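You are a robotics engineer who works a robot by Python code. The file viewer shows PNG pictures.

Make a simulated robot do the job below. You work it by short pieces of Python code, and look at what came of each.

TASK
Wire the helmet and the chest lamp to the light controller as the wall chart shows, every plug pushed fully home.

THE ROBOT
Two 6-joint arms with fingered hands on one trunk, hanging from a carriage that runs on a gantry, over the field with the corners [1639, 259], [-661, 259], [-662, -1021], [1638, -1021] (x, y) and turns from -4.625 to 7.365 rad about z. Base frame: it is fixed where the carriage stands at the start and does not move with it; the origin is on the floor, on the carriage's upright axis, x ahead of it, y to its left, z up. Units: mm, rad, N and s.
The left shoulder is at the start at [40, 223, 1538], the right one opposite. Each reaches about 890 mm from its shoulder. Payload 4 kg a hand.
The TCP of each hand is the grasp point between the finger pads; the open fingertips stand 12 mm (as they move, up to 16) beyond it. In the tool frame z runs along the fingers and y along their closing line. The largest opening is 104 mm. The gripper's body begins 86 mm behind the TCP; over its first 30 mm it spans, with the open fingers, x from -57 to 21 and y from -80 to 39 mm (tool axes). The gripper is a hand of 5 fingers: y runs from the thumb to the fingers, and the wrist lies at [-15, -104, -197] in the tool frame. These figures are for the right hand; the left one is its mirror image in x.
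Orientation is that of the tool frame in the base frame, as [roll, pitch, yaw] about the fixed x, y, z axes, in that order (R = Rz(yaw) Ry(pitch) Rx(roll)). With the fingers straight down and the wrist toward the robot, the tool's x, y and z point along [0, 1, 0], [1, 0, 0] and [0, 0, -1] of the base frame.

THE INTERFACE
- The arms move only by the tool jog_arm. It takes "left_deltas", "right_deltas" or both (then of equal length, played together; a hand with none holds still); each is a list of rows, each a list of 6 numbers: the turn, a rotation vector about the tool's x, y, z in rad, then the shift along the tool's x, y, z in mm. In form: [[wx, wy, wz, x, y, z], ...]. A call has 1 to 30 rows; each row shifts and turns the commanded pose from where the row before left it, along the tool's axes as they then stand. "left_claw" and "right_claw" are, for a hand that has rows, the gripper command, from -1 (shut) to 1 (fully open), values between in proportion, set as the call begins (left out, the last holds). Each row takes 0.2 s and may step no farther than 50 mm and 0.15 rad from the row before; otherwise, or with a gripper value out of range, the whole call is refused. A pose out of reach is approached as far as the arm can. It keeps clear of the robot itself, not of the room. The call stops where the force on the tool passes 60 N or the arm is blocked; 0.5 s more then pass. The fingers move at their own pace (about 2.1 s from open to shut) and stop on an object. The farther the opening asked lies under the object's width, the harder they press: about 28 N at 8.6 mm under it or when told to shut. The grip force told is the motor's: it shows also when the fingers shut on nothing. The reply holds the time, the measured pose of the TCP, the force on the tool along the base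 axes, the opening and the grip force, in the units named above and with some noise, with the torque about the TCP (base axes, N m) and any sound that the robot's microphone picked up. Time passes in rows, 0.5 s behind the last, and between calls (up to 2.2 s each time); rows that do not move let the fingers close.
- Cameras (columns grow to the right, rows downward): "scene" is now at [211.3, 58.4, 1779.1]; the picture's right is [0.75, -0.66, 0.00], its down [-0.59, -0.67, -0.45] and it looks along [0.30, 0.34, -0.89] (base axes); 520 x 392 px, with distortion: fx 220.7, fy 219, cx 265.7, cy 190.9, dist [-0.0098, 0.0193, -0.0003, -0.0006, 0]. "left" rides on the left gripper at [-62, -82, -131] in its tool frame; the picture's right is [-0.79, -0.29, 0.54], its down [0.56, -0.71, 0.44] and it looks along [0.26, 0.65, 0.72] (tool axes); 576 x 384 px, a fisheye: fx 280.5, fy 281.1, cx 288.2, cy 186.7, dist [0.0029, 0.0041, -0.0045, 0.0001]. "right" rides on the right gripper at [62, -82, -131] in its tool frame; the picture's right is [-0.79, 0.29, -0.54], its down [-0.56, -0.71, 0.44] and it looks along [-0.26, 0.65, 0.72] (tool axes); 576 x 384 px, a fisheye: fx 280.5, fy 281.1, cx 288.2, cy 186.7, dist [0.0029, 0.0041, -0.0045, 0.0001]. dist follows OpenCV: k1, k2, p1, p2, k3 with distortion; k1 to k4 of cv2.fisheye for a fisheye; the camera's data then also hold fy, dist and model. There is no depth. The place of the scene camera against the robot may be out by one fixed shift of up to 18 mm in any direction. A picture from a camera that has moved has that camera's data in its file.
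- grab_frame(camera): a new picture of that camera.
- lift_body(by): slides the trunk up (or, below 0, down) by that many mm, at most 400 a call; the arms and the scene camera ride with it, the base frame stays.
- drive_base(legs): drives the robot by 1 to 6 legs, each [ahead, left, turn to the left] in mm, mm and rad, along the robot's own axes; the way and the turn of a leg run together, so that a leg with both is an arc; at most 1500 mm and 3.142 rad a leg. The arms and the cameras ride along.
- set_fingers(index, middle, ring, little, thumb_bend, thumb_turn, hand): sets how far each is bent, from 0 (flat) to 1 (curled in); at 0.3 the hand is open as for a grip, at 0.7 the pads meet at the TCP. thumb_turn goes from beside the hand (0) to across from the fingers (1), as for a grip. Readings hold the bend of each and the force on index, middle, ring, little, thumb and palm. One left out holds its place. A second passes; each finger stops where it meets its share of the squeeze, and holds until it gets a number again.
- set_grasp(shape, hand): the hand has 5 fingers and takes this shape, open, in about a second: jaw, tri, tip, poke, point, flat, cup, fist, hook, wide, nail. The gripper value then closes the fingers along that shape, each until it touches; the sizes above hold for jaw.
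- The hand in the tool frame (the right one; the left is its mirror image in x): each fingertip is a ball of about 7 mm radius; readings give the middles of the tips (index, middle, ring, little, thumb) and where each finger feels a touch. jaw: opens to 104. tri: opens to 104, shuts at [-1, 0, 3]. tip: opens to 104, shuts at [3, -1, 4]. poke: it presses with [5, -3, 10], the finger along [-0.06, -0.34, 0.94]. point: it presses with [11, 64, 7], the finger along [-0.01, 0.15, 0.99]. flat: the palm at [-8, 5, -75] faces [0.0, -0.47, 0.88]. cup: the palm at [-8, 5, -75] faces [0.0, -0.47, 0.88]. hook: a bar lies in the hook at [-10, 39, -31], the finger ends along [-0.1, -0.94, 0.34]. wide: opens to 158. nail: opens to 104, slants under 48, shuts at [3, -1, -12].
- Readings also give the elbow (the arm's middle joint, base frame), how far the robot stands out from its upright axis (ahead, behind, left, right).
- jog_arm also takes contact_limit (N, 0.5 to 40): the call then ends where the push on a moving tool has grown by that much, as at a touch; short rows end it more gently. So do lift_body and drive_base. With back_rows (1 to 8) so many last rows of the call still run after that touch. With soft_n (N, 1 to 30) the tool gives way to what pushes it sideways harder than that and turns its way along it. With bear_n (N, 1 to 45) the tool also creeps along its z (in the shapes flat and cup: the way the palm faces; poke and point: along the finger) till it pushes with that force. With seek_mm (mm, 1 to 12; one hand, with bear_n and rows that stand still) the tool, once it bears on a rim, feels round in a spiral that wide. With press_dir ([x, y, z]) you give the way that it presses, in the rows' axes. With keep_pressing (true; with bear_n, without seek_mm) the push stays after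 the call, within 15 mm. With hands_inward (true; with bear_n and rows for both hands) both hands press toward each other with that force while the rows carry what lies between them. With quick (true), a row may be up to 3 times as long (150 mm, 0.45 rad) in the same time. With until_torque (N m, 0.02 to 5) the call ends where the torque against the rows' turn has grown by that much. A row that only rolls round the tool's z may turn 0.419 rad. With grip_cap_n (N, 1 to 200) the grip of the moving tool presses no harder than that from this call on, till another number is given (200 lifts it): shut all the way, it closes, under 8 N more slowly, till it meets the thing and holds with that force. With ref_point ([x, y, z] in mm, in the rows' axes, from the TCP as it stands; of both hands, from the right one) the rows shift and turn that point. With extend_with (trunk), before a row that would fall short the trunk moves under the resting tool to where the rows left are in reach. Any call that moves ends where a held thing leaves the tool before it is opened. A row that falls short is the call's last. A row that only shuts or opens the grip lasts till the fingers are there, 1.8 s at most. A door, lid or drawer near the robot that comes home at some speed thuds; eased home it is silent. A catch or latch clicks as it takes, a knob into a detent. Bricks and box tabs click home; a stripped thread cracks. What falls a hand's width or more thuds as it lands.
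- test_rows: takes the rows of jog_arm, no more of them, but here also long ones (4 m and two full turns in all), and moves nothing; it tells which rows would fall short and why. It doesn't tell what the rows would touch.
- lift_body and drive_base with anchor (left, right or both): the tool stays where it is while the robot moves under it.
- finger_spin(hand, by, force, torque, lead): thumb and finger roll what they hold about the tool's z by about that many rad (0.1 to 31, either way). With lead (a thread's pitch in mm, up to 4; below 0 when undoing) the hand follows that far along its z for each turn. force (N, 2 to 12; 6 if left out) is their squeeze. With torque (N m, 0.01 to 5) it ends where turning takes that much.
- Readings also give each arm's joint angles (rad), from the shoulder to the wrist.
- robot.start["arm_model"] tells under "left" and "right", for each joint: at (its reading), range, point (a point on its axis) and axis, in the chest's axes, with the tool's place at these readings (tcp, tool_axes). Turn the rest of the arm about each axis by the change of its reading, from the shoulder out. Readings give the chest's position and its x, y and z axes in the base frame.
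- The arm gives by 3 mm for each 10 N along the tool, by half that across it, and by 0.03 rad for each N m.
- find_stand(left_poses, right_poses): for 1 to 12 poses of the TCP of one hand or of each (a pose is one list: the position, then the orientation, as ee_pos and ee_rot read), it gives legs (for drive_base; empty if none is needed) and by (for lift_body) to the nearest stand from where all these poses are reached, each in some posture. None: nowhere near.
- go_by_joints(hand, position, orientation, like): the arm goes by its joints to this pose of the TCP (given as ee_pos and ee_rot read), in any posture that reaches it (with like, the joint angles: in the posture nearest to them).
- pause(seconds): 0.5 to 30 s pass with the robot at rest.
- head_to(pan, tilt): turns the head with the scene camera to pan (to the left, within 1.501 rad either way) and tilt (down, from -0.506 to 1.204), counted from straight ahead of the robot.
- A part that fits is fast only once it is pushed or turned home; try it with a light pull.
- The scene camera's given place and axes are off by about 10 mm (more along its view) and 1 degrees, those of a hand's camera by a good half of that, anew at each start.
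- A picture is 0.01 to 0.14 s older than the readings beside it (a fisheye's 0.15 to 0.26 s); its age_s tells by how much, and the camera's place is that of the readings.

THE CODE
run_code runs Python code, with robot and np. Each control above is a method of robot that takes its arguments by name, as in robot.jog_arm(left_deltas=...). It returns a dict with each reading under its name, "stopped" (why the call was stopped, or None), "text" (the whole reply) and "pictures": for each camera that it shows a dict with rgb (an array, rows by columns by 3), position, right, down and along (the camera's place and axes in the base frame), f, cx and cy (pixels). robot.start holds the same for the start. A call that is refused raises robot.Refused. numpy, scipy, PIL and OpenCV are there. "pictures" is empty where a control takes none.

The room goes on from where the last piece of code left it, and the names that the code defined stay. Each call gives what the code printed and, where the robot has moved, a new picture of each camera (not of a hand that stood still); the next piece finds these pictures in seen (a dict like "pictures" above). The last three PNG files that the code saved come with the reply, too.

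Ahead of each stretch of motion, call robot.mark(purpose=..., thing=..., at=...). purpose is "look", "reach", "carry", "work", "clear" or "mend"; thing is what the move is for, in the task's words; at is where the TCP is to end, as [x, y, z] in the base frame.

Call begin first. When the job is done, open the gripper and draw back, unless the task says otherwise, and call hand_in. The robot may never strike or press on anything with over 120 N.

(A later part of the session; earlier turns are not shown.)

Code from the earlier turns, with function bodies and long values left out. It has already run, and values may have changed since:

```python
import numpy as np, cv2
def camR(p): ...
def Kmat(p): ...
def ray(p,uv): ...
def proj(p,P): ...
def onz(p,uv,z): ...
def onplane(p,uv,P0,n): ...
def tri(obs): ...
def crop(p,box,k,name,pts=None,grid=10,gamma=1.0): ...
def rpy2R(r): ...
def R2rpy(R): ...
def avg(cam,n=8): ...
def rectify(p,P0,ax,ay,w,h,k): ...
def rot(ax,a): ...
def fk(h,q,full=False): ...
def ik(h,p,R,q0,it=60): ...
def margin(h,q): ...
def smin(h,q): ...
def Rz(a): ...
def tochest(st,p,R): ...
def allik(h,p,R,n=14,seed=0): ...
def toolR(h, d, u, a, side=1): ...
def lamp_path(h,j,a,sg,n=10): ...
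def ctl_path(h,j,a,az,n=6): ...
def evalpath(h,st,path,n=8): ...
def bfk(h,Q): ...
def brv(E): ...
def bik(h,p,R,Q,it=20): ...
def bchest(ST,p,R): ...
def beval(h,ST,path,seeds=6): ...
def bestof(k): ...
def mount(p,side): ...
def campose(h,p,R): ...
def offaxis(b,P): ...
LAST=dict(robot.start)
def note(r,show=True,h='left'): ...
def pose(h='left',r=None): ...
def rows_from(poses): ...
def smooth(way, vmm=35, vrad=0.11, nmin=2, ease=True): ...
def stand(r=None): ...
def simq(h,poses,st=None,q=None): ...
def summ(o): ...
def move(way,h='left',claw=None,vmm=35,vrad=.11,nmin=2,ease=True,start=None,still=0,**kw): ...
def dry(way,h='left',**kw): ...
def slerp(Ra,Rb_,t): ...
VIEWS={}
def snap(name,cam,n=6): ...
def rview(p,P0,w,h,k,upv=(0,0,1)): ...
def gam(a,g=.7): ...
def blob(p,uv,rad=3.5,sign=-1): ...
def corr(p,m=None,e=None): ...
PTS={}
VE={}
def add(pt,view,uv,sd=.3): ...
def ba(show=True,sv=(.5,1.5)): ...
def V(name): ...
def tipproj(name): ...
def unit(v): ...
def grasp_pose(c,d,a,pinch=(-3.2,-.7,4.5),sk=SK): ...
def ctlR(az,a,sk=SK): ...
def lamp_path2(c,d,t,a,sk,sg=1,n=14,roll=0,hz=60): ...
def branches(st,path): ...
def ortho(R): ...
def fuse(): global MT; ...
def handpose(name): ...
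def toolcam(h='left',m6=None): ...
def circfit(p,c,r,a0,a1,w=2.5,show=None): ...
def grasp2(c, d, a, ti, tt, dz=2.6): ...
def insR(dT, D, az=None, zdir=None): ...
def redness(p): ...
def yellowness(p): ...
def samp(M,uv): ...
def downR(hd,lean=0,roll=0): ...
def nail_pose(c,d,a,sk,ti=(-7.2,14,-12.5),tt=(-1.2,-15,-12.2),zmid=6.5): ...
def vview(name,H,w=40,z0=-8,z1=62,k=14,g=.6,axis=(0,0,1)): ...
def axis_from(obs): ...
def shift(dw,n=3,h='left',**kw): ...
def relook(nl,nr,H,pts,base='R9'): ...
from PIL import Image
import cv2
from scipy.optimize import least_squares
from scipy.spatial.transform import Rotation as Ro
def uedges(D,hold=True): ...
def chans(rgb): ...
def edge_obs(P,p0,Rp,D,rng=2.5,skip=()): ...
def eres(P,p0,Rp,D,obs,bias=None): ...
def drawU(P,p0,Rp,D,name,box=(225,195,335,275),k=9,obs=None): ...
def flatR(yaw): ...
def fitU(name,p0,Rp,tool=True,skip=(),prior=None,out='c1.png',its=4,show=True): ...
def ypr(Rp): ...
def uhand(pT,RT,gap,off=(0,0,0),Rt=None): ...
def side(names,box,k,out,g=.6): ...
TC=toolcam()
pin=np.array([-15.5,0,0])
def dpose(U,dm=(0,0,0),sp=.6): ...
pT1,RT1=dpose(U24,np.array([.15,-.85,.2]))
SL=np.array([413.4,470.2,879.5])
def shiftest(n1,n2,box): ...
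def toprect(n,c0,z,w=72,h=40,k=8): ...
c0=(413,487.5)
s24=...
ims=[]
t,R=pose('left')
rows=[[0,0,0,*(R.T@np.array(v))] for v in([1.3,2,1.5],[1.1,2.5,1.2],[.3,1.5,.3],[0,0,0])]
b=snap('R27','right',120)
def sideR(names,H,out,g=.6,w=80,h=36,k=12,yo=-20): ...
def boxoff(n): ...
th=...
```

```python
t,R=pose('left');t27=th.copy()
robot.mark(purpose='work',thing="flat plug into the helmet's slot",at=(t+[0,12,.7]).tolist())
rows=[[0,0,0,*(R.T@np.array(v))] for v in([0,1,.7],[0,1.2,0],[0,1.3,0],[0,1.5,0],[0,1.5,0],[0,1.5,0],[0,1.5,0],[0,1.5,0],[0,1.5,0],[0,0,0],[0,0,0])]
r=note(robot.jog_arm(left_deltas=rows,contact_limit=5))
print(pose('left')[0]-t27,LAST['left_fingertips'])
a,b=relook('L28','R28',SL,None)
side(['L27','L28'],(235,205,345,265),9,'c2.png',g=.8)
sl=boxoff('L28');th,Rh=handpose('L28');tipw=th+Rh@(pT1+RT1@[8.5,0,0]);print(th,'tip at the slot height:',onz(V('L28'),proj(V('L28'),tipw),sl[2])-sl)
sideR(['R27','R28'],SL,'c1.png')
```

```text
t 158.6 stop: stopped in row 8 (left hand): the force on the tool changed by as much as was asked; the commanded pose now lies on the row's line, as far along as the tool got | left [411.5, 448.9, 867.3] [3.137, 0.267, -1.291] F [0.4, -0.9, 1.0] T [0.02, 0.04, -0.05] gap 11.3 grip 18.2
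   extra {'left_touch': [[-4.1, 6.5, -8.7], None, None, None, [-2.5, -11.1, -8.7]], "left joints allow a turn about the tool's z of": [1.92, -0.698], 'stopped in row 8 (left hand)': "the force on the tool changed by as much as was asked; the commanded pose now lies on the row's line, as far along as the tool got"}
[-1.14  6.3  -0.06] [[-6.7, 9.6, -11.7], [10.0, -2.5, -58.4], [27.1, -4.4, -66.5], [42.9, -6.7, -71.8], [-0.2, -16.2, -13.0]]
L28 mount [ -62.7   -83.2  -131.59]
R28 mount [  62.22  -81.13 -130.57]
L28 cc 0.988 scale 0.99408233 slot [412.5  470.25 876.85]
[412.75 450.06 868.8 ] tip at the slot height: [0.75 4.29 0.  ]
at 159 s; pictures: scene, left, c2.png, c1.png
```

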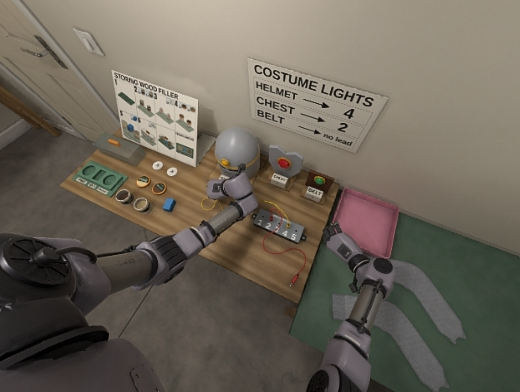

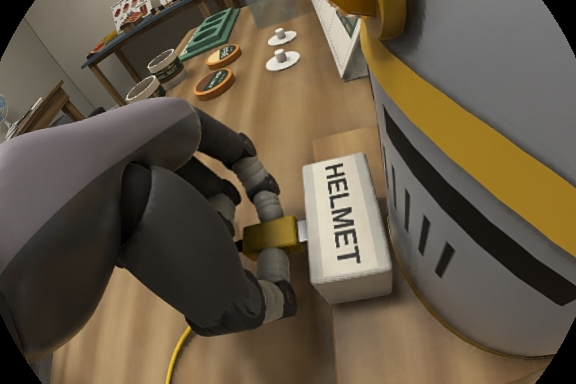

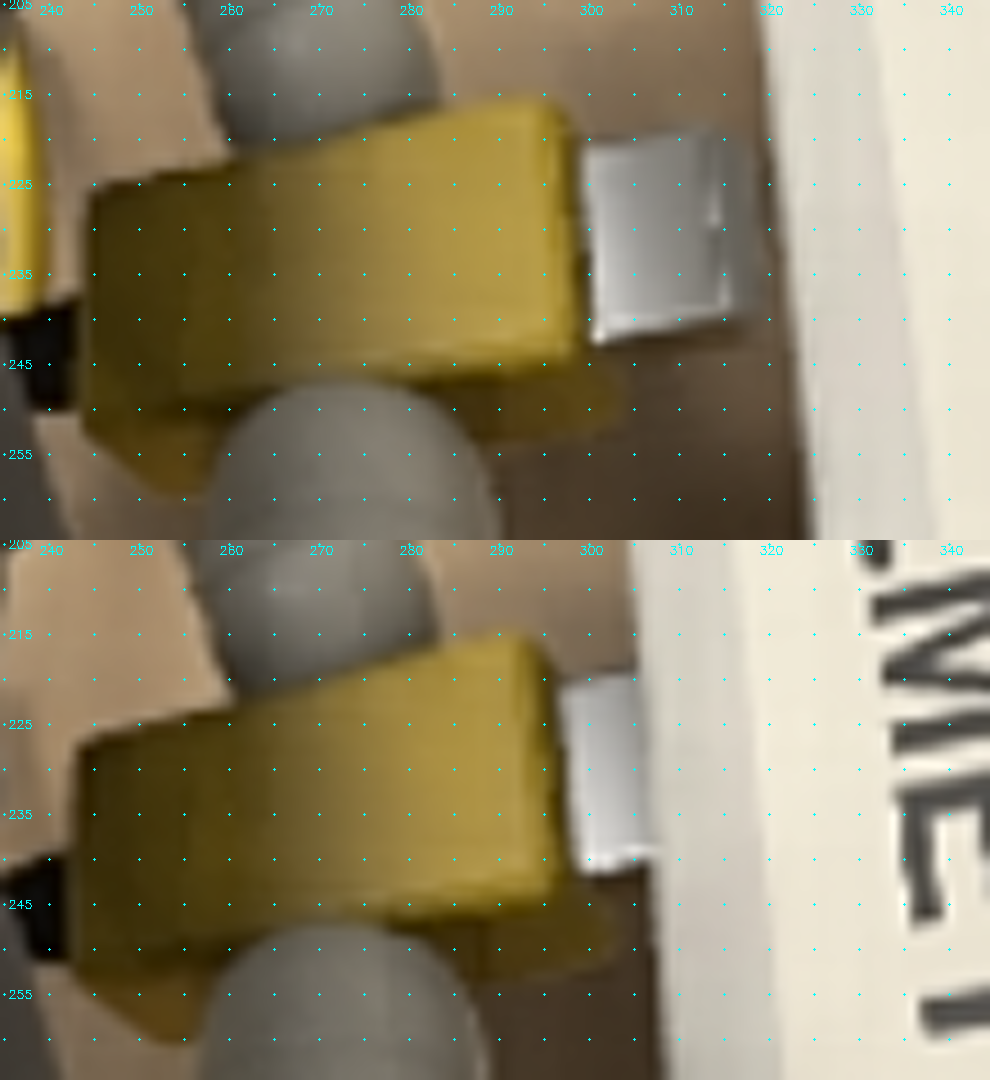

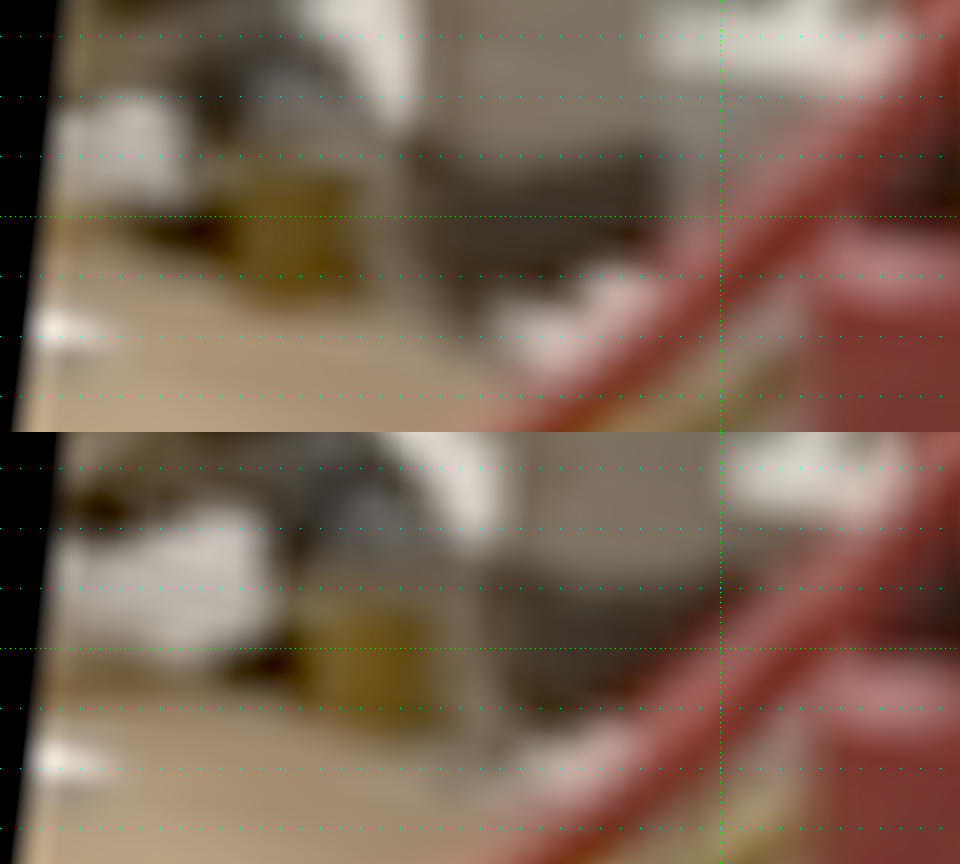

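```python
CU2=np.array([(-29.4,8.2,4.5),(0,8.2,4.5),(-29.4,-8.2,4.5),(-29.4,-8.2,-4.5),(0,-8.2,-4.5),(0,5.5,2.2),(0,-5.5,2.2)])
U27=np.array([(244.3,225.4),(297.6,215.0),(243.2,252),(252.7,260.0),(304.2,252),(299.3,221),(300.5,243)])
U28=np.array([(243.0,227.0),(294.8,214.2),(242,253),(253,260.9),(302.8,251),(297,220.7),(298.7,241.7)])
def dpose2(U,U0,p0,R0_,dm=(0,0,0),sp=.8):
    b0=np.array([proj(TC,p0+R0_@x) for x in CU2])
    def f(v):
        R_=R0_@Ro.from_rotvec(v[3:]).as_matrix();p_=p0+R0_@pin+v[:3]-R_@pin
        return np.r_[np.ravel([proj(TC,p_+R_@x) for x in CU2]-b0-(U-U0))/.35,(v[:3]-dm)/sp,v[3:]/.12]
    so=least_squares(f,np.zeros(6));v=so.x;R_=R0_@Ro.from_rotvec(v[3:]).as_matrix();p_=p0+R0_@pin+v[:3]-R_@pin
    print('d (plug axes)',R0_.T@v[:3],ypr(R0_.T@R_),'sd',np.sqrt(np.diag(np.linalg.inv(so.jac.T@so.jac)))*[1,1,1,57.3,57.3,57.3],'res',so.fun[:14].round(1));return p_,R_
pT2,RT2=dpose2(U28,U27,pT1,RT1)
th,Rh=handpose('L28');P=V('L28')
for x in(0,8.5):
    X=th+Rh@(pT2+RT2@[x,0,0]);print(x,onz(P,proj(P,X),sl[2])-sl,X-(th+Rh@(pT1+RT1@[x,0,0])))
print(ypr(Rh@RT2))
im=gam(rectify(P,sl+[0,-12,2],np.array([1.,0,0]),np.array([0,-1,0.]),40,56,14),.7).astype(np.uint8).copy()
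im[::5,20*14]=(0,255,0);im[16*14,::5]=(0,255,0)
P=V('L27');sl7=boxoff('L27')
im2=gam(rectify(P,sl7+[0,-12,2],np.array([1.,0,0]),np.array([0,-1,0.]),40,56,14),.7).astype(np.uint8).copy()
im2[::5,20*14]=(0,255,0);im2[16*14,::5]=(0,255,0)
Image.fromarray(np.hstack([im2,im])).save('c1.png')
```

```text
d (plug axes) [-0.78  0.03 -0.13] [ 1.2  2.8 -0.9] sd [0.23 0.31 0.43 1.   0.78 0.48] res [ 0.4 -0.2  0.5  0.2  0.9  0.2 -1.2  0.6  0.4  0.  -0.  -1.4 -0.8  0.7]
0 [ 0.02 -5.62  0.  ] [-0.35 -0.8   0.64]
8.5 [-0.42  3.22  0.  ] [-0.52 -0.81  1.06]
[91.3  2.8 -1.1]
L27 cc 0.991 scale 0.9900486 slot [413.25 470.1  876.42]
at 159 s; pictures: c1.png
```

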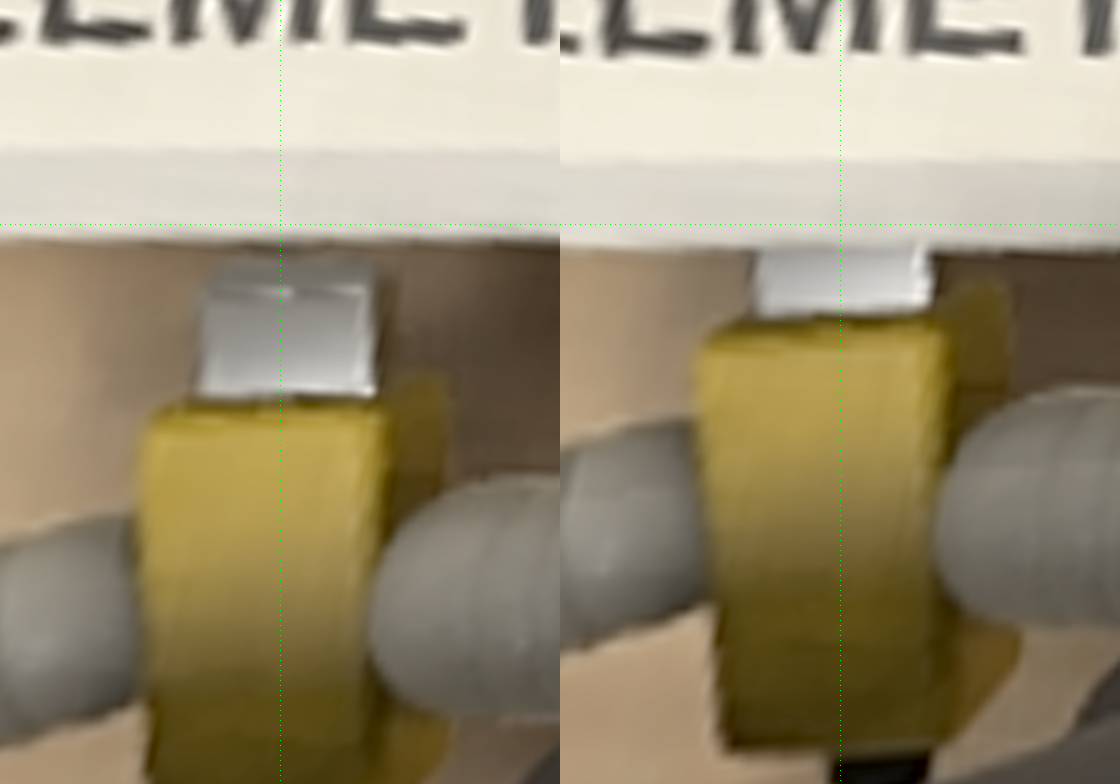

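```python
t,R=pose('left');t28=th.copy()
rows=[[0,0,0,*(R.T@np.array(v))] for v in([-.3,.5,.7],[-.2,1.2,.4],[0,1.5,0],[0,1.5,0],[0,1.5,0],[0,1.5,0],[0,1.5,0],[0,1.5,0],[0,1.2,0],[0,0,0],[0,0,0])]
r=note(robot.jog_arm(left_deltas=rows,contact_limit=13,left_claw=-1,grip_cap_n=22))
print(r.get('heard'),pose('left')[0]-t28,LAST['left_fingertips'])
a,b=relook('L29','R29',SL,None)
side(['L28','L29'],(235,205,345,265),9,'c2.png',g=.8)
sl=boxoff('L29');th,Rh=handpose('L29');print(th)
sideR(['R28','R29'],SL,'c1.png')
```

```text
t 160.9 stop: None | left [411.8, 453.3, 866.9] [3.138, 0.258, -1.289] F [2.3, -14.7, 0.6] T [0.18, -0.07, -0.03] gap 10.4 grip 21.5
   extra {'left_mean force': [1.81, -14.62, 1.52], 'left_touch': [[-4.8, 6.3, -9.4], None, None, None, [-0.8, -10.8, -7.8]], 'right_mean force': [0.18, -0.05, -0.36], "left joints allow a turn about the tool's z of": [1.92, -0.873]}
None [-0.95  3.24 -1.9 ] [[-6.7, 9.6, -11.7], [10.0, -2.5, -58.4], [27.1, -4.4, -66.5], [42.9, -6.7, -71.8], [2.5, -14.6, -13.0]]
L29 mount [ -62.27  -81.62 -129.89]
R29 mount [  62.72  -81.24 -133.24]
L29 cc 0.978 scale 0.98572487 slot [411.92 470.27 875.95]
[411.29 454.66 866.56]
at 161 s; pictures: scene, left, c2.png, c1.png
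```

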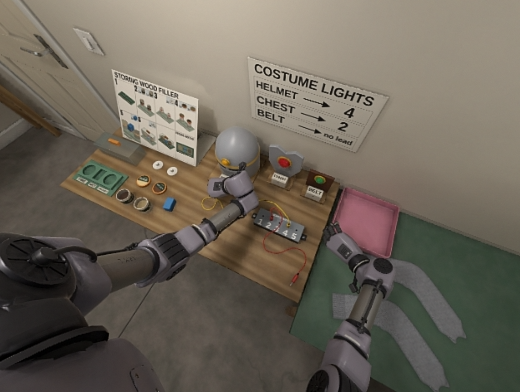

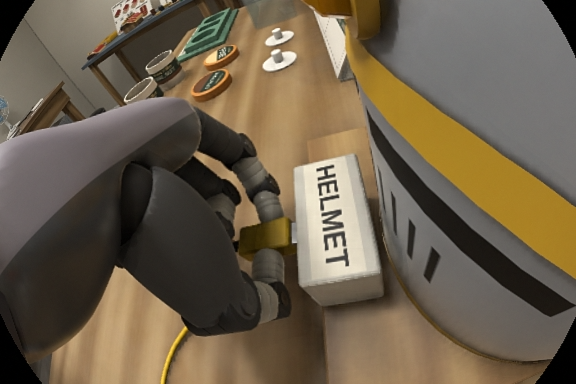

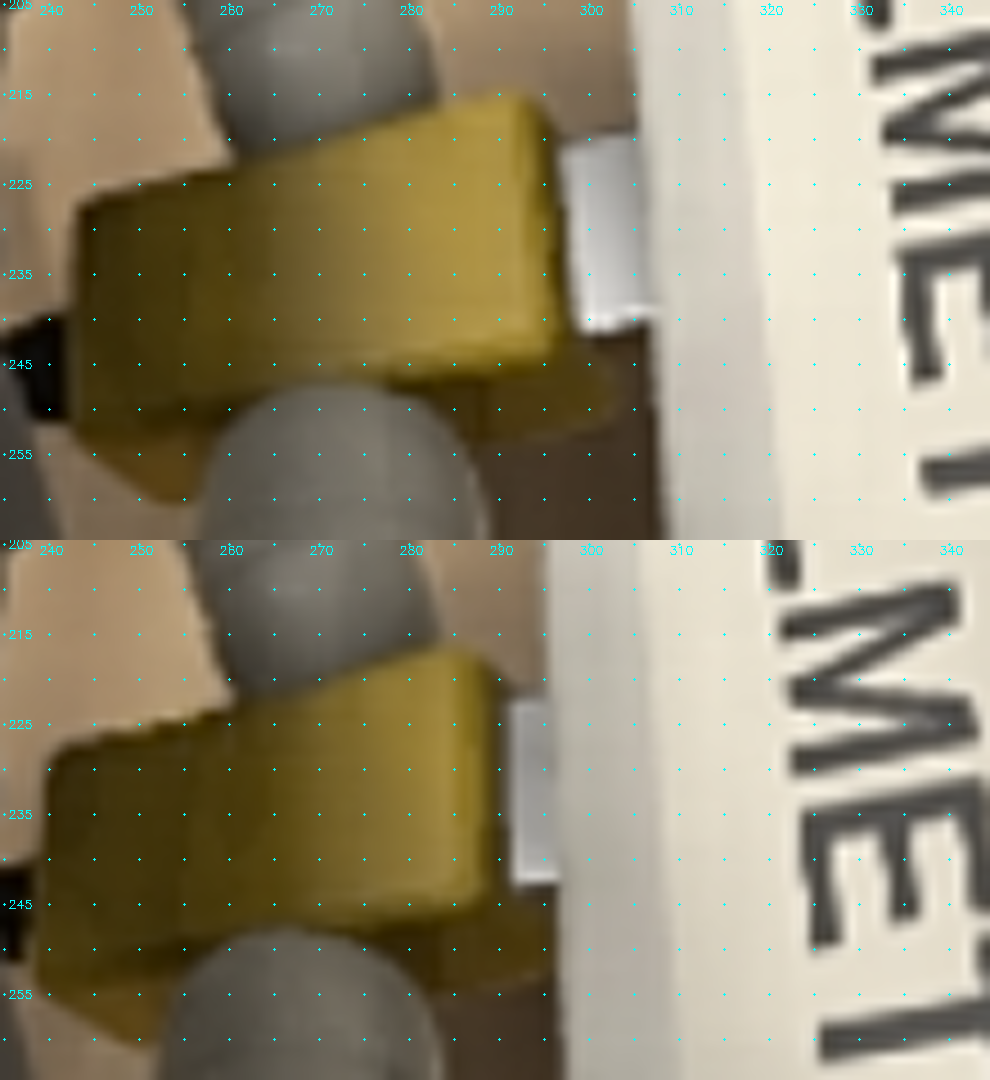

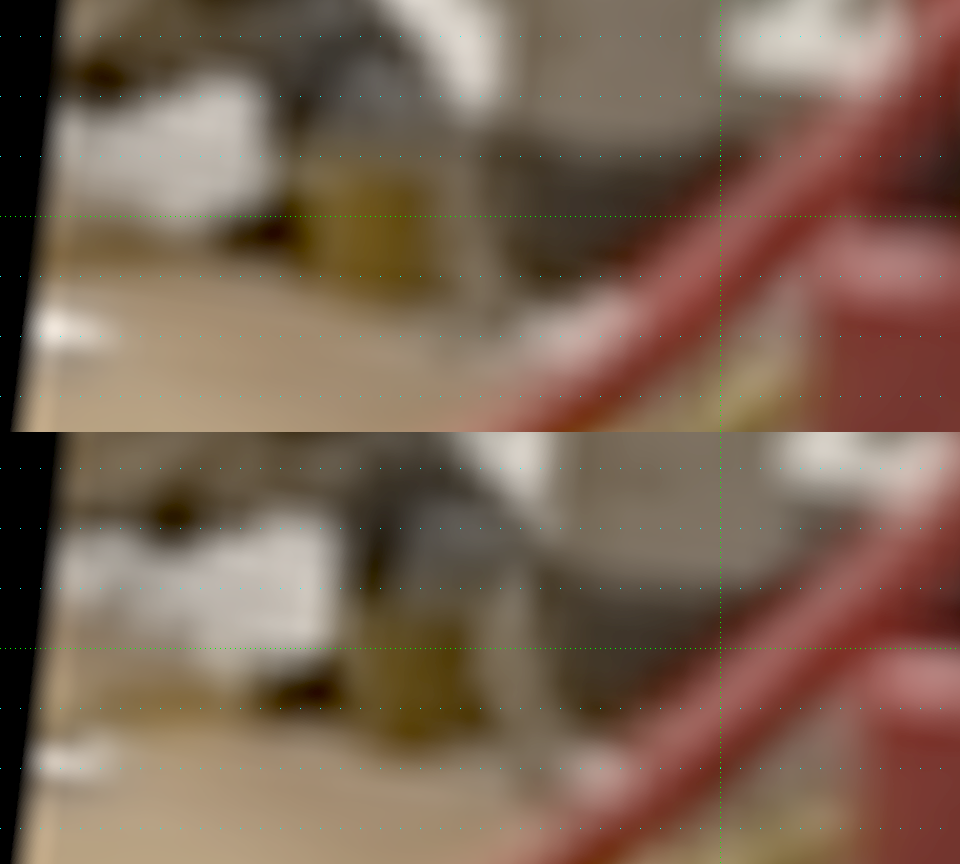

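```python
U29=np.array([(239.8,228),(287.5,216),(238.3,254),(249.5,261.5),(297,252.8),(291,222),(291.5,243)])
pT3,RT3=dpose2(U29,U27,pT1,RT1,dm=RT1@np.array([-2.,0,0]),sp=1.2)
th,Rh=handpose('L29');P=V('L29')
for x in(-29,-15,0,8.5):
    X=th+Rh@(pT3+RT3@[x,0,0]);print(x,onz(P,proj(P,X),sl[2])-sl,X-sl)
print(ypr(Rh@RT3))
print(shiftest('R28','R29',(285,105,325,150)),shiftest('R28','R29',(235,30,275,70)),LAST['chest position'],LAST['right_ee_pos'])
for f in (0,4): print(RT3.T@(np.array(LAST['left_fingertips'][f])-pT3),RT3.T@(np.array(LAST['left_touch'][f])-pT3))
```

```text
d (plug axes) [-3.87  0.43 -1.16] [-1.2  7.4  0.5] sd [0.31 0.39 0.54 0.93 0.71 0.45] res [ 0.   0.5  3.  -0.8 -0.6  0.7 -0.   0.2 -0.8 -1.4 -0.7 -1.2 -0.8  2. ]
-29 [  1.53 -32.04   0.  ] [  2.29 -31.3    1.39]
-15 [  0.81 -18.72   0.  ] [  2.52 -17.41   3.11]
0 [ 0.02 -4.02  0.  ] [ 2.78 -2.53  4.96]
8.5 [-0.44  4.52  0.  ] [2.92 5.91 6.  ]
[89.   7.1  0.2]
(array([0.82, 0.58]), 0.9713389548314192) (array([1.55, 2.37]), 0.9933298729156566) [721.1, -95.9, 1473.0] [895.6, 447.8, 898.7]
[-12.7   13.32   0.25] [-13.25   9.81  -2.42]
[-14.48 -12.52  -0.69] [-11.83  -7.55  -5.22]
at 161 s; pictures: none, as the robot has not moved
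```

```python
t,R=pose('left');t29=th.copy()
rows=[[0,0,0,*(R.T@np.array(v))] for v in([0,0,1.2],[0,0,1.2],[0,.5,.9],[0,0,0],[0,0,0],[0,0,0])]
r=note(robot.jog_arm(left_deltas=rows))
print(r.get('heard'),pose('left')[0]-t29,LAST['left_fingertips'])
a,b=relook('L30','R30',SL,None)
side(['L29','L30'],(230,205,340,265),9,'c2.png',g=.8)
sl=boxoff('L30');th,Rh=handpose('L30');print(th)
sideR(['R29','R30'],SL,'c1.png')
```

```text
t 162.2 stop: None | left [412.4, 455.4, 869.6] [3.138, 0.258, -1.289] F [2.1, -10.8, -0.9] T [0.11, -0.02, -0.03] gap 10.4 grip 22.1
   extra {'left_mean force': [2.36, -11.16, -1.25], 'left_touch': [[-5.0, 6.5, -11.1], None, None, None, [-1.0, -10.8, -10.7]], 'right_mean force': [-0.08, 0.31, -0.07], "left joints allow a turn about the tool's z of": [1.92, -0.873]}
None [1.11 0.74 3.04] [[-6.7, 9.6, -11.7], [10.0, -2.5, -58.4], [27.1, -4.4, -66.5], [42.9, -6.7, -71.8], [1.7, -15.2, -12.5]]
L30 mount [ -61.74  -82.19 -131.38]
R30 mount [  62.05  -81.05 -133.66]
L30 cc 0.961 scale 0.9966758 slot [412.24 469.52 877.13]
[412.7  456.24 870.5 ]
at 162 s; pictures: scene, c2.png, c1.png
```

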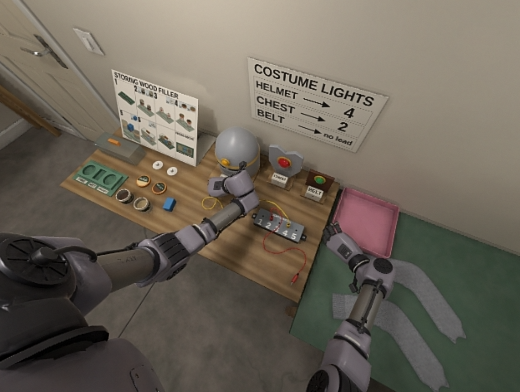

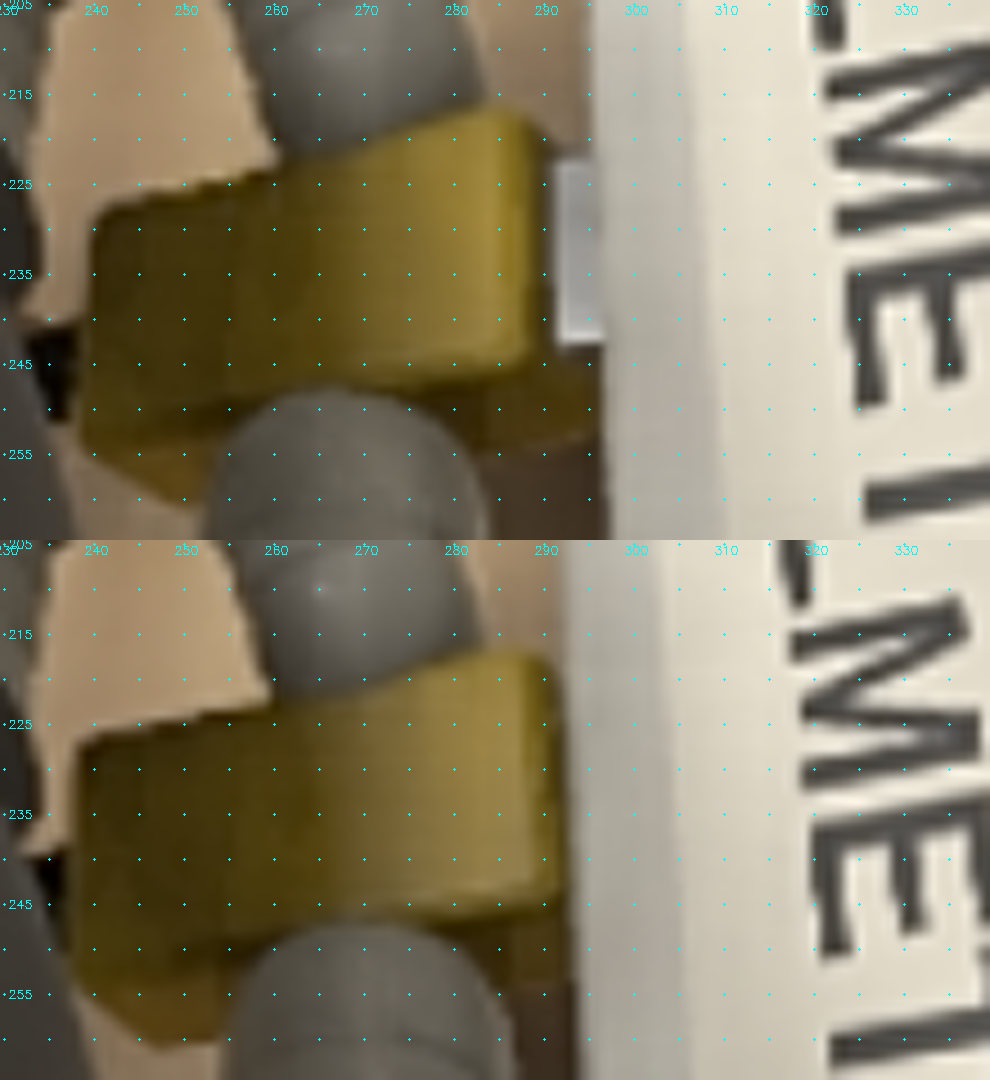

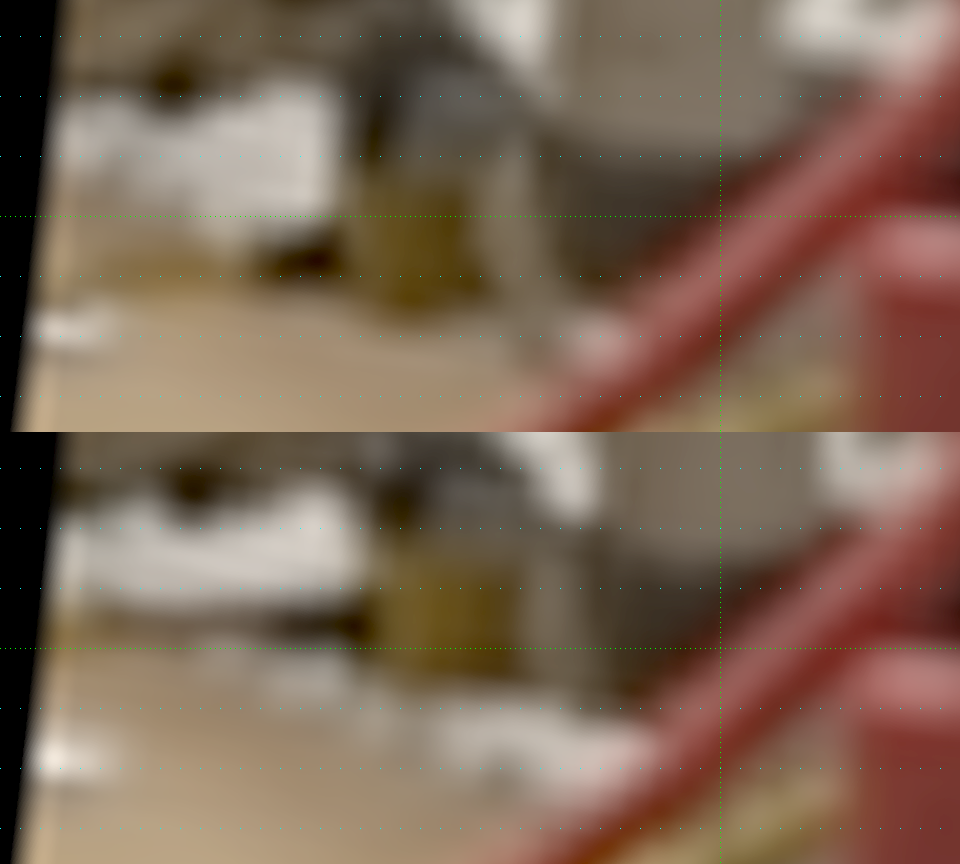

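```python
t,R=pose('left');t30=th.copy()
rows=[[0,0,0,*(R.T@np.array(v))] for v in([.3,1.3,.1],[.3,1.3,.2],[.2,1.3,.2],[0,1.3,.2],[0,0,0],[0,0,0],[0,0,0])]
r=note(robot.jog_arm(left_deltas=rows,contact_limit=10))
print(r.get('heard'),pose('left')[0]-t30,LAST['left_fingertips'])
a,b=relook('L31','R31',SL,None)
side(['L30','L31'],(225,205,335,265),9,'c2.png',g=.8)
sl=boxoff('L31');th,Rh=handpose('L31');print(th)
sideR(['R30','R31'],SL,'c1.png')
```

```text
t 163.8 stop: None | left [411.7, 457.8, 870.6] [3.134, 0.257, -1.29] F [0.4, -14.6, -2.4] T [0.15, 0.0, -0.07] gap 10.4 grip 21.9
   extra {'left_mean force': [0.86, -14.59, -2.27], 'left_touch': [[-4.8, 6.0, -11.4], None, None, None, [0.0, -10.5, -10.0]], 'right_mean force': [-0.24, -0.3, -0.11], "left joints allow a turn about the tool's z of": [1.92, -0.873], 'heard': 'snap'}
snap [-1.    1.56  0.1 ] [[-6.7, 9.6, -11.7], [10.0, -2.5, -58.4], [27.1, -4.4, -66.5], [42.9, -6.7, -71.8], [1.7, -15.2, -12.5]]
L31 mount [ -61.42  -82.59 -130.59]
R31 mount [  62.56  -81.11 -133.39]
L31 cc 0.264 scale 1.0132599 slot [413.1  472.01 878.94]
[412.56 457.84 870.25]
at 164 s; pictures: scene, c2.png, c1.png
```

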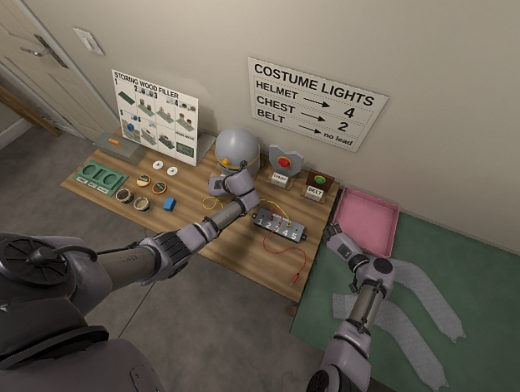

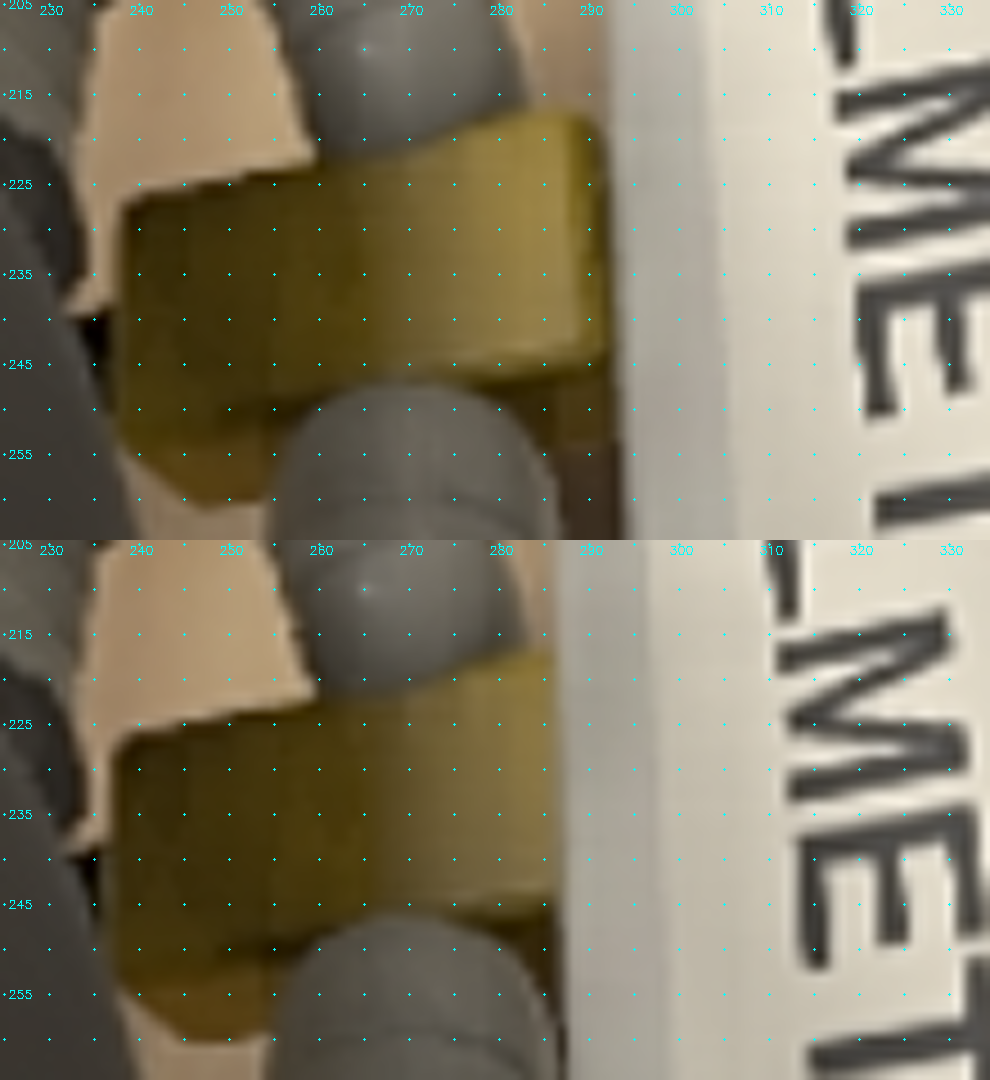

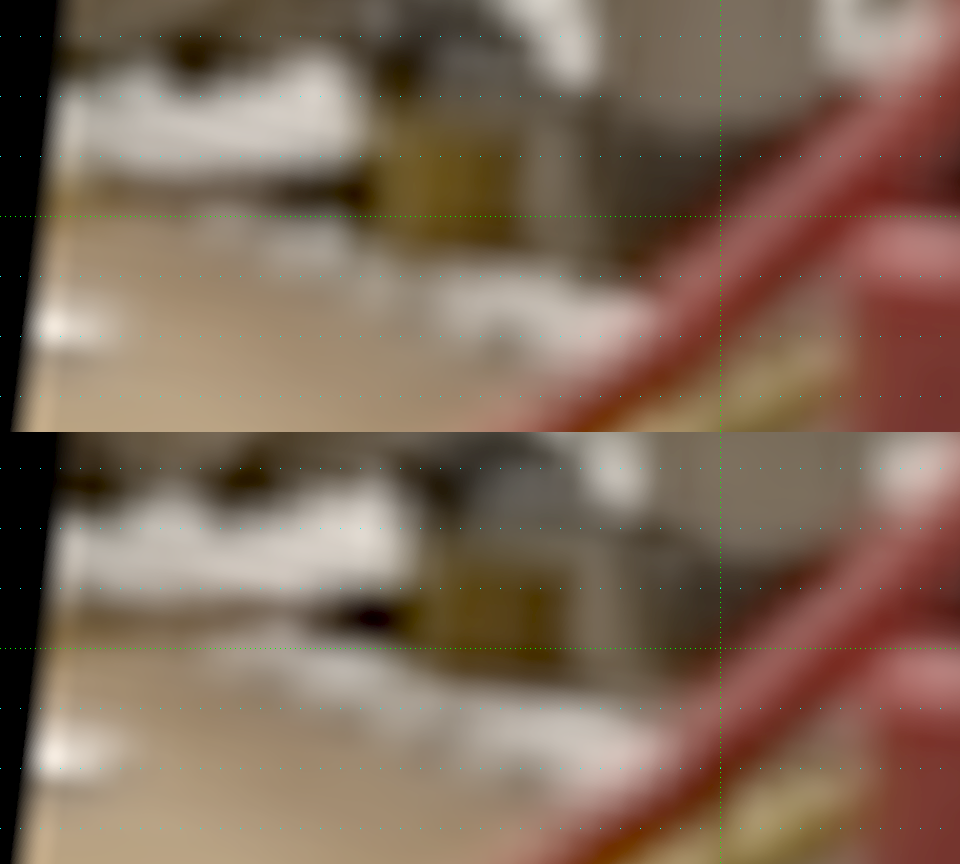

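```python
t,R=pose('left')
robot.mark(purpose='work',thing="flat plug in the helmet's slot (light pull)",at=(t+[0,-2,-1]).tolist())
rows=[[0,0,0,*(R.T@np.array(v))] for v in([-.2,-2,-1.2],[-.2,-2,-1.1],[-.2,-2,-.9],[-.1,-2,-.7],[0,0,0],[0,0,0],[0,0,0])]
r=note(robot.jog_arm(left_deltas=rows))
a=snap('L32','left',12)
side(['L31','L32'],(225,205,335,265),9,'c2.png',g=.8)
```

```text
t 165.3 stop: None | left [412.4, 457.9, 869.0] [3.137, 0.264, -1.293] F [2.4, -4.8, -1.0] T [0.08, 0.0, -0.15] gap 10.7 grip 22.3
   extra {'left_mean force': [2.19, -4.36, -0.5], 'left_touch': [[-5.3, 6.4, -9.9], None, None, None, [-3.7, -10.9, -9.6]], 'right_mean force': [-0.15, -0.02, -0.32], "left joints allow a turn about the tool's z of": [1.92, -0.873]}
L32 mount [ -61.8  -83.3 -131.4]
at 165 s; pictures: scene, c2.png
```

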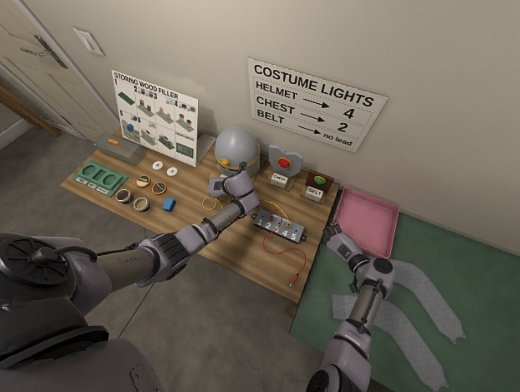

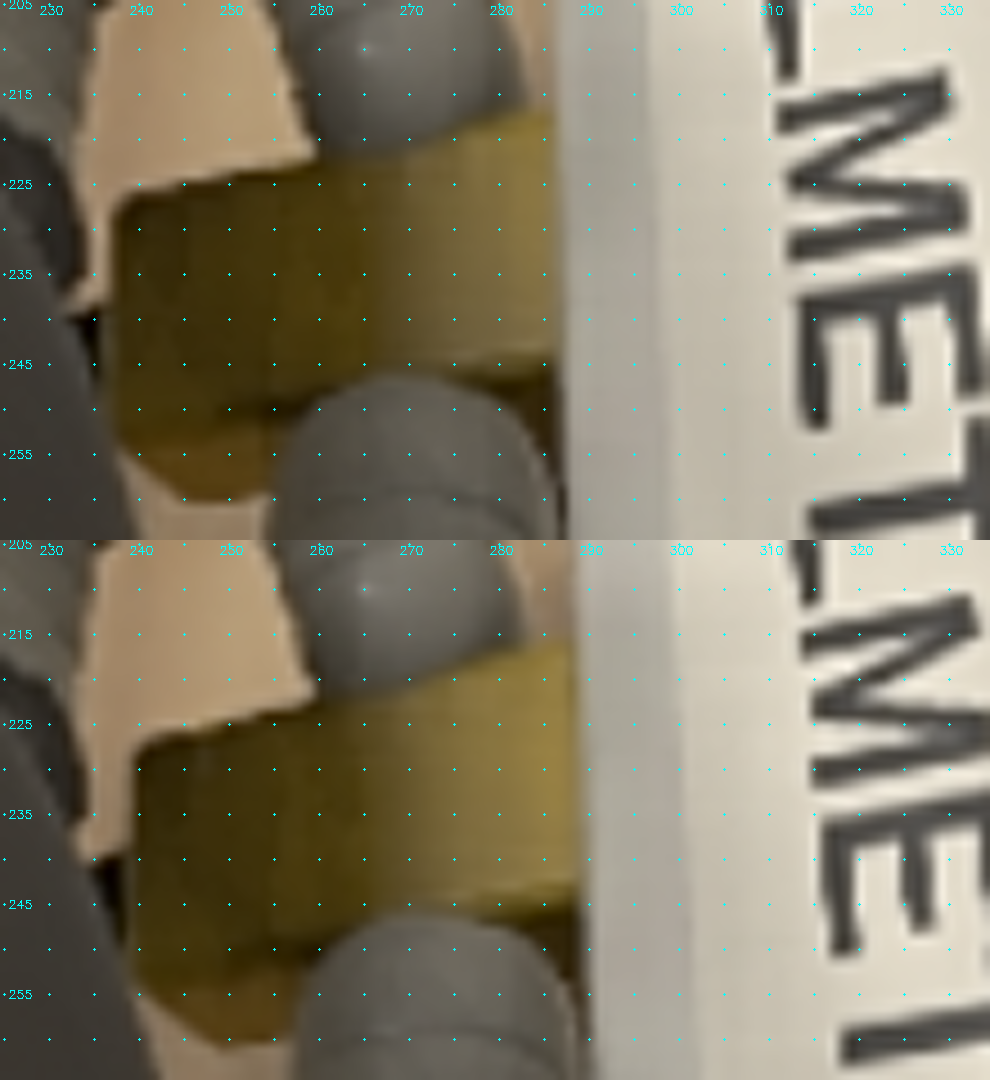

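```python
t,R=pose('left')
rows=[[0,0,0,*(R.T@np.array(v))] for v in([.4,-1.8,-.6],[.4,-1.6,-.5],[.3,-1.4,-.4],[0,0,0],[0,0,0],[0,0,0])]
r=note(robot.jog_arm(left_deltas=rows))
a=snap('L33','left',12)
side(['L32','L33'],(225,205,335,265),9,'c2.png',g=.8)
```

```text
t 166.6 stop: None | left [413.0, 456.4, 868.7] [3.137, 0.266, -1.293] F [1.9, 1.6, 1.9] T [-0.01, -0.01, -0.08] gap 10.8 grip 22.0
   extra {'left_mean force': [1.83, 0.64, 1.85], 'left_touch': [[-5.1, 4.7, -10.5], None, None, None, [-3.2, -11.1, -11.1]], 'right_mean force': [-0.01, -0.31, -0.07], "left joints allow a turn about the tool's z of": [1.92, -0.698]}
L33 mount [ -61.08  -82.1  -131.12]
at 167 s; pictures: scene, c2.png
```

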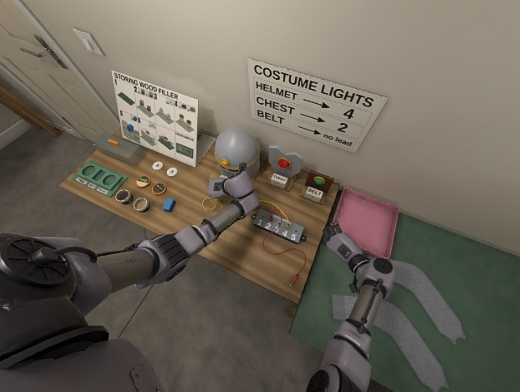

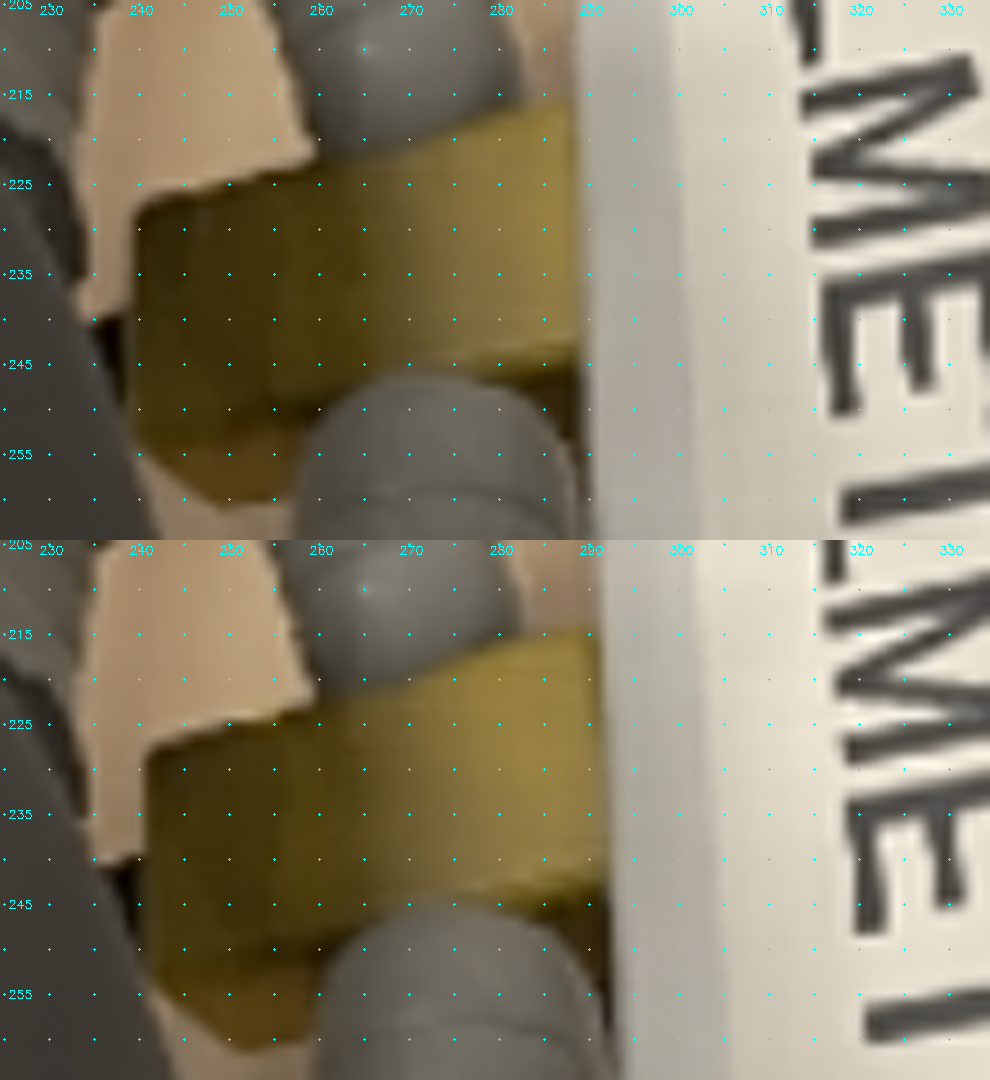

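```python
t,R=pose('left')
rows=[[0,0,0,*(R.T@np.array(v))] for v in([.3,-.7,.4],[.2,-.6,.3],[0,0,0],[0,0,0],[0,0,0])]
r=note(robot.jog_arm(left_deltas=rows))
a=snap('L34','left',12)
side(['L33','L34'],(225,205,335,265),9,'c2.png',g=.8)
```

```text
t 167.7 stop: None | left [412.1, 455.7, 869.0] [3.137, 0.264, -1.293] F [0.8, 3.3, -0.4] T [-0.07, 0.03, -0.07] gap 10.8 grip 21.8
   extra {'left_mean force': [1.23, 2.88, -0.1], 'left_touch': [[-4.7, 6.7, -11.4], None, None, None, [-2.4, -11.1, -10.9]], 'right_mean force': [0.13, 0.0, -0.26], "left joints allow a turn about the tool's z of": [1.92, -0.698]}
L34 mount [ -60.84  -83.37 -131.14]
at 168 s; pictures: scene, c2.png
```

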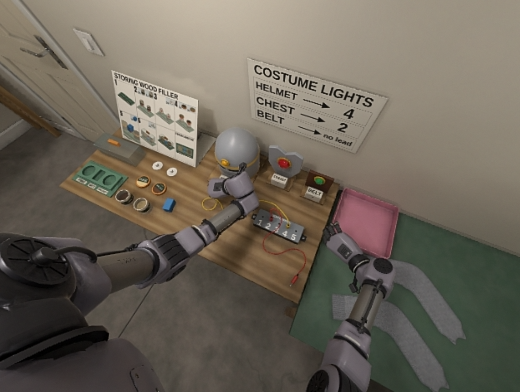

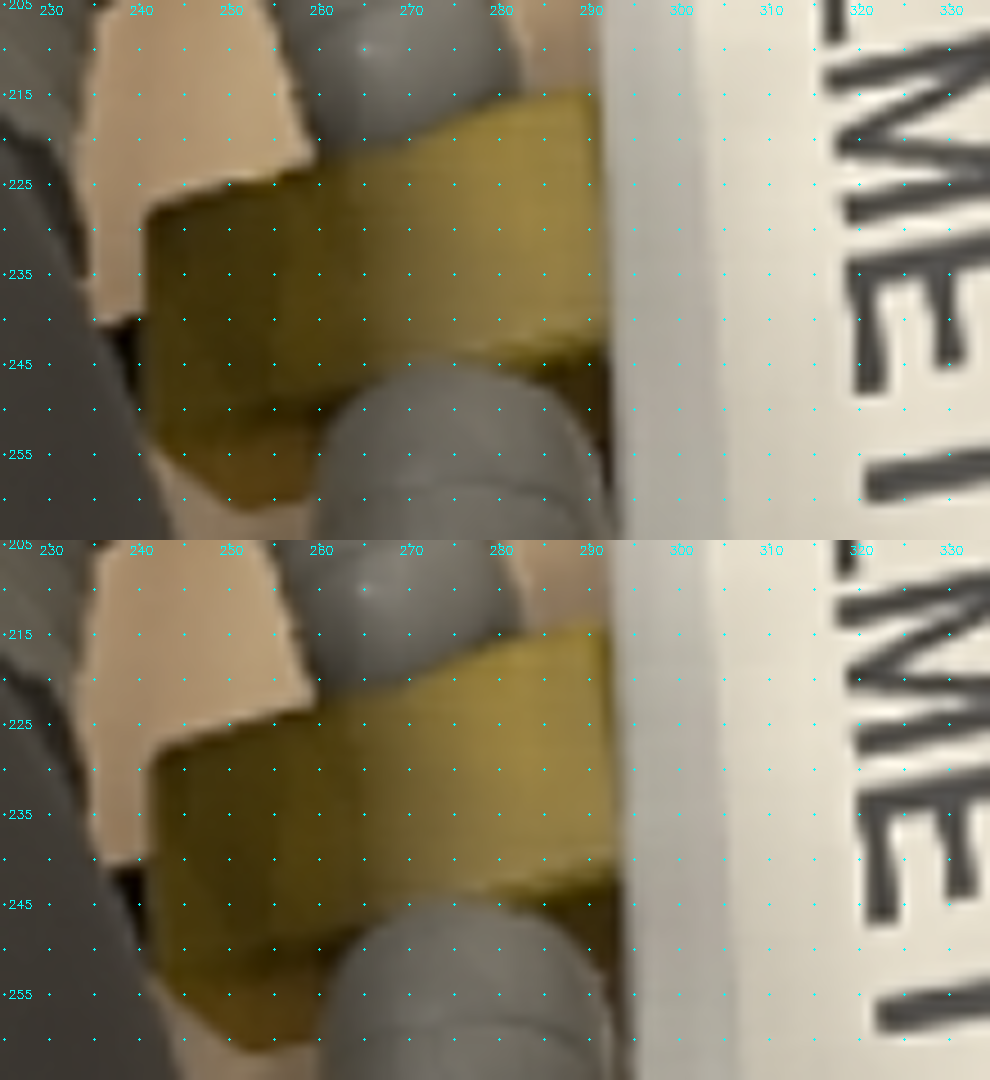

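```python
print(stand(),robot.start['arm_model']['left']['range'])
cJ=np.array([819.2,249.2,847]);dJ=unit(np.array(PTS['rA_tip'])-PTS['rA_rel']);dJ[2]=0;dJ=unit(dJ)
CH=np.array([614.0,570.4,879.5])
def jpath(a=.45,sk=8,sk2=19,hz=115,n=10):
    pg,Rg=nail_pose(cJ,dJ,a,np.radians(sk))
    _,Rf=nail_pose(CH,np.array([0,1.,0]),a,np.radians(sk2));mid=np.array([-3,-2.6,-12.5])
    pf=CH-[0,14,0]-Rf@mid
    ang=np.pi/2-np.arctan2(dJ[1],dJ[0]);dR=Rf@(Rz(ang)@Rg).T
    way=[(pg+[0,0,45],Rg),(pg,Rg),(pg+[0,0,50],Rg)]
    for u in np.linspace(0,1,n)[1:]:
        s=u**1.6;p=pg*(1-s)+(pf-[0,30,0])*s;p[2]=pg[2]+50+(pf[2]+hz-pg[2]-50)*min(1,u*1.6)
        way.append((p,slerp(np.eye(3),dR,u)@Rz(ang*u)@Rg))
    way+=[(pf-[0,28,-50],Rf),(pf-[0,26,0],Rf),(pf+[0,8,0],Rf)]
    return way
way=jpath();ps=smooth(way,vmm=40,vrad=.2,ease=False);print(len(ps))
q0=np.array([-0.45,0.709,1.749,1.311,-1.372,-1.323])
st0=stand()
o=simq('left',ps,q=q0);summ(o);print([ (x[0],x[1]) for x in o][::2])
```

```text
[ 721.3   -93.      1.16 1472.7 ] [[-1.15192, 2.96706], [-0.40143, 2.56563], [0.0, 0.0], [0.03491, 2.51327], [-2.86234, 2.86234], [-2.00713, 2.00713], [-3.00197, 3.00197]]
33
ok False margin 0.0 sing 0.0 maxdq 0.50 q end [ 0.86 -0.05  0.03 -0.83 -1.06  3.  ]
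[(True, 0.14), (True, 0.17), (True, 0.14), (True, 0.15), (True, 0.15), (True, 0.13), (True, 0.08), (True, 0.03), (False, 0.0), (False, 0.0), (True, 0.03), (True, 0.09), (True, 0.17), (True, 0.27), (True, 0.3), (True, 0.27), (False, 0.0)]
at 168 s; pictures: none, as the robot has not moved
```

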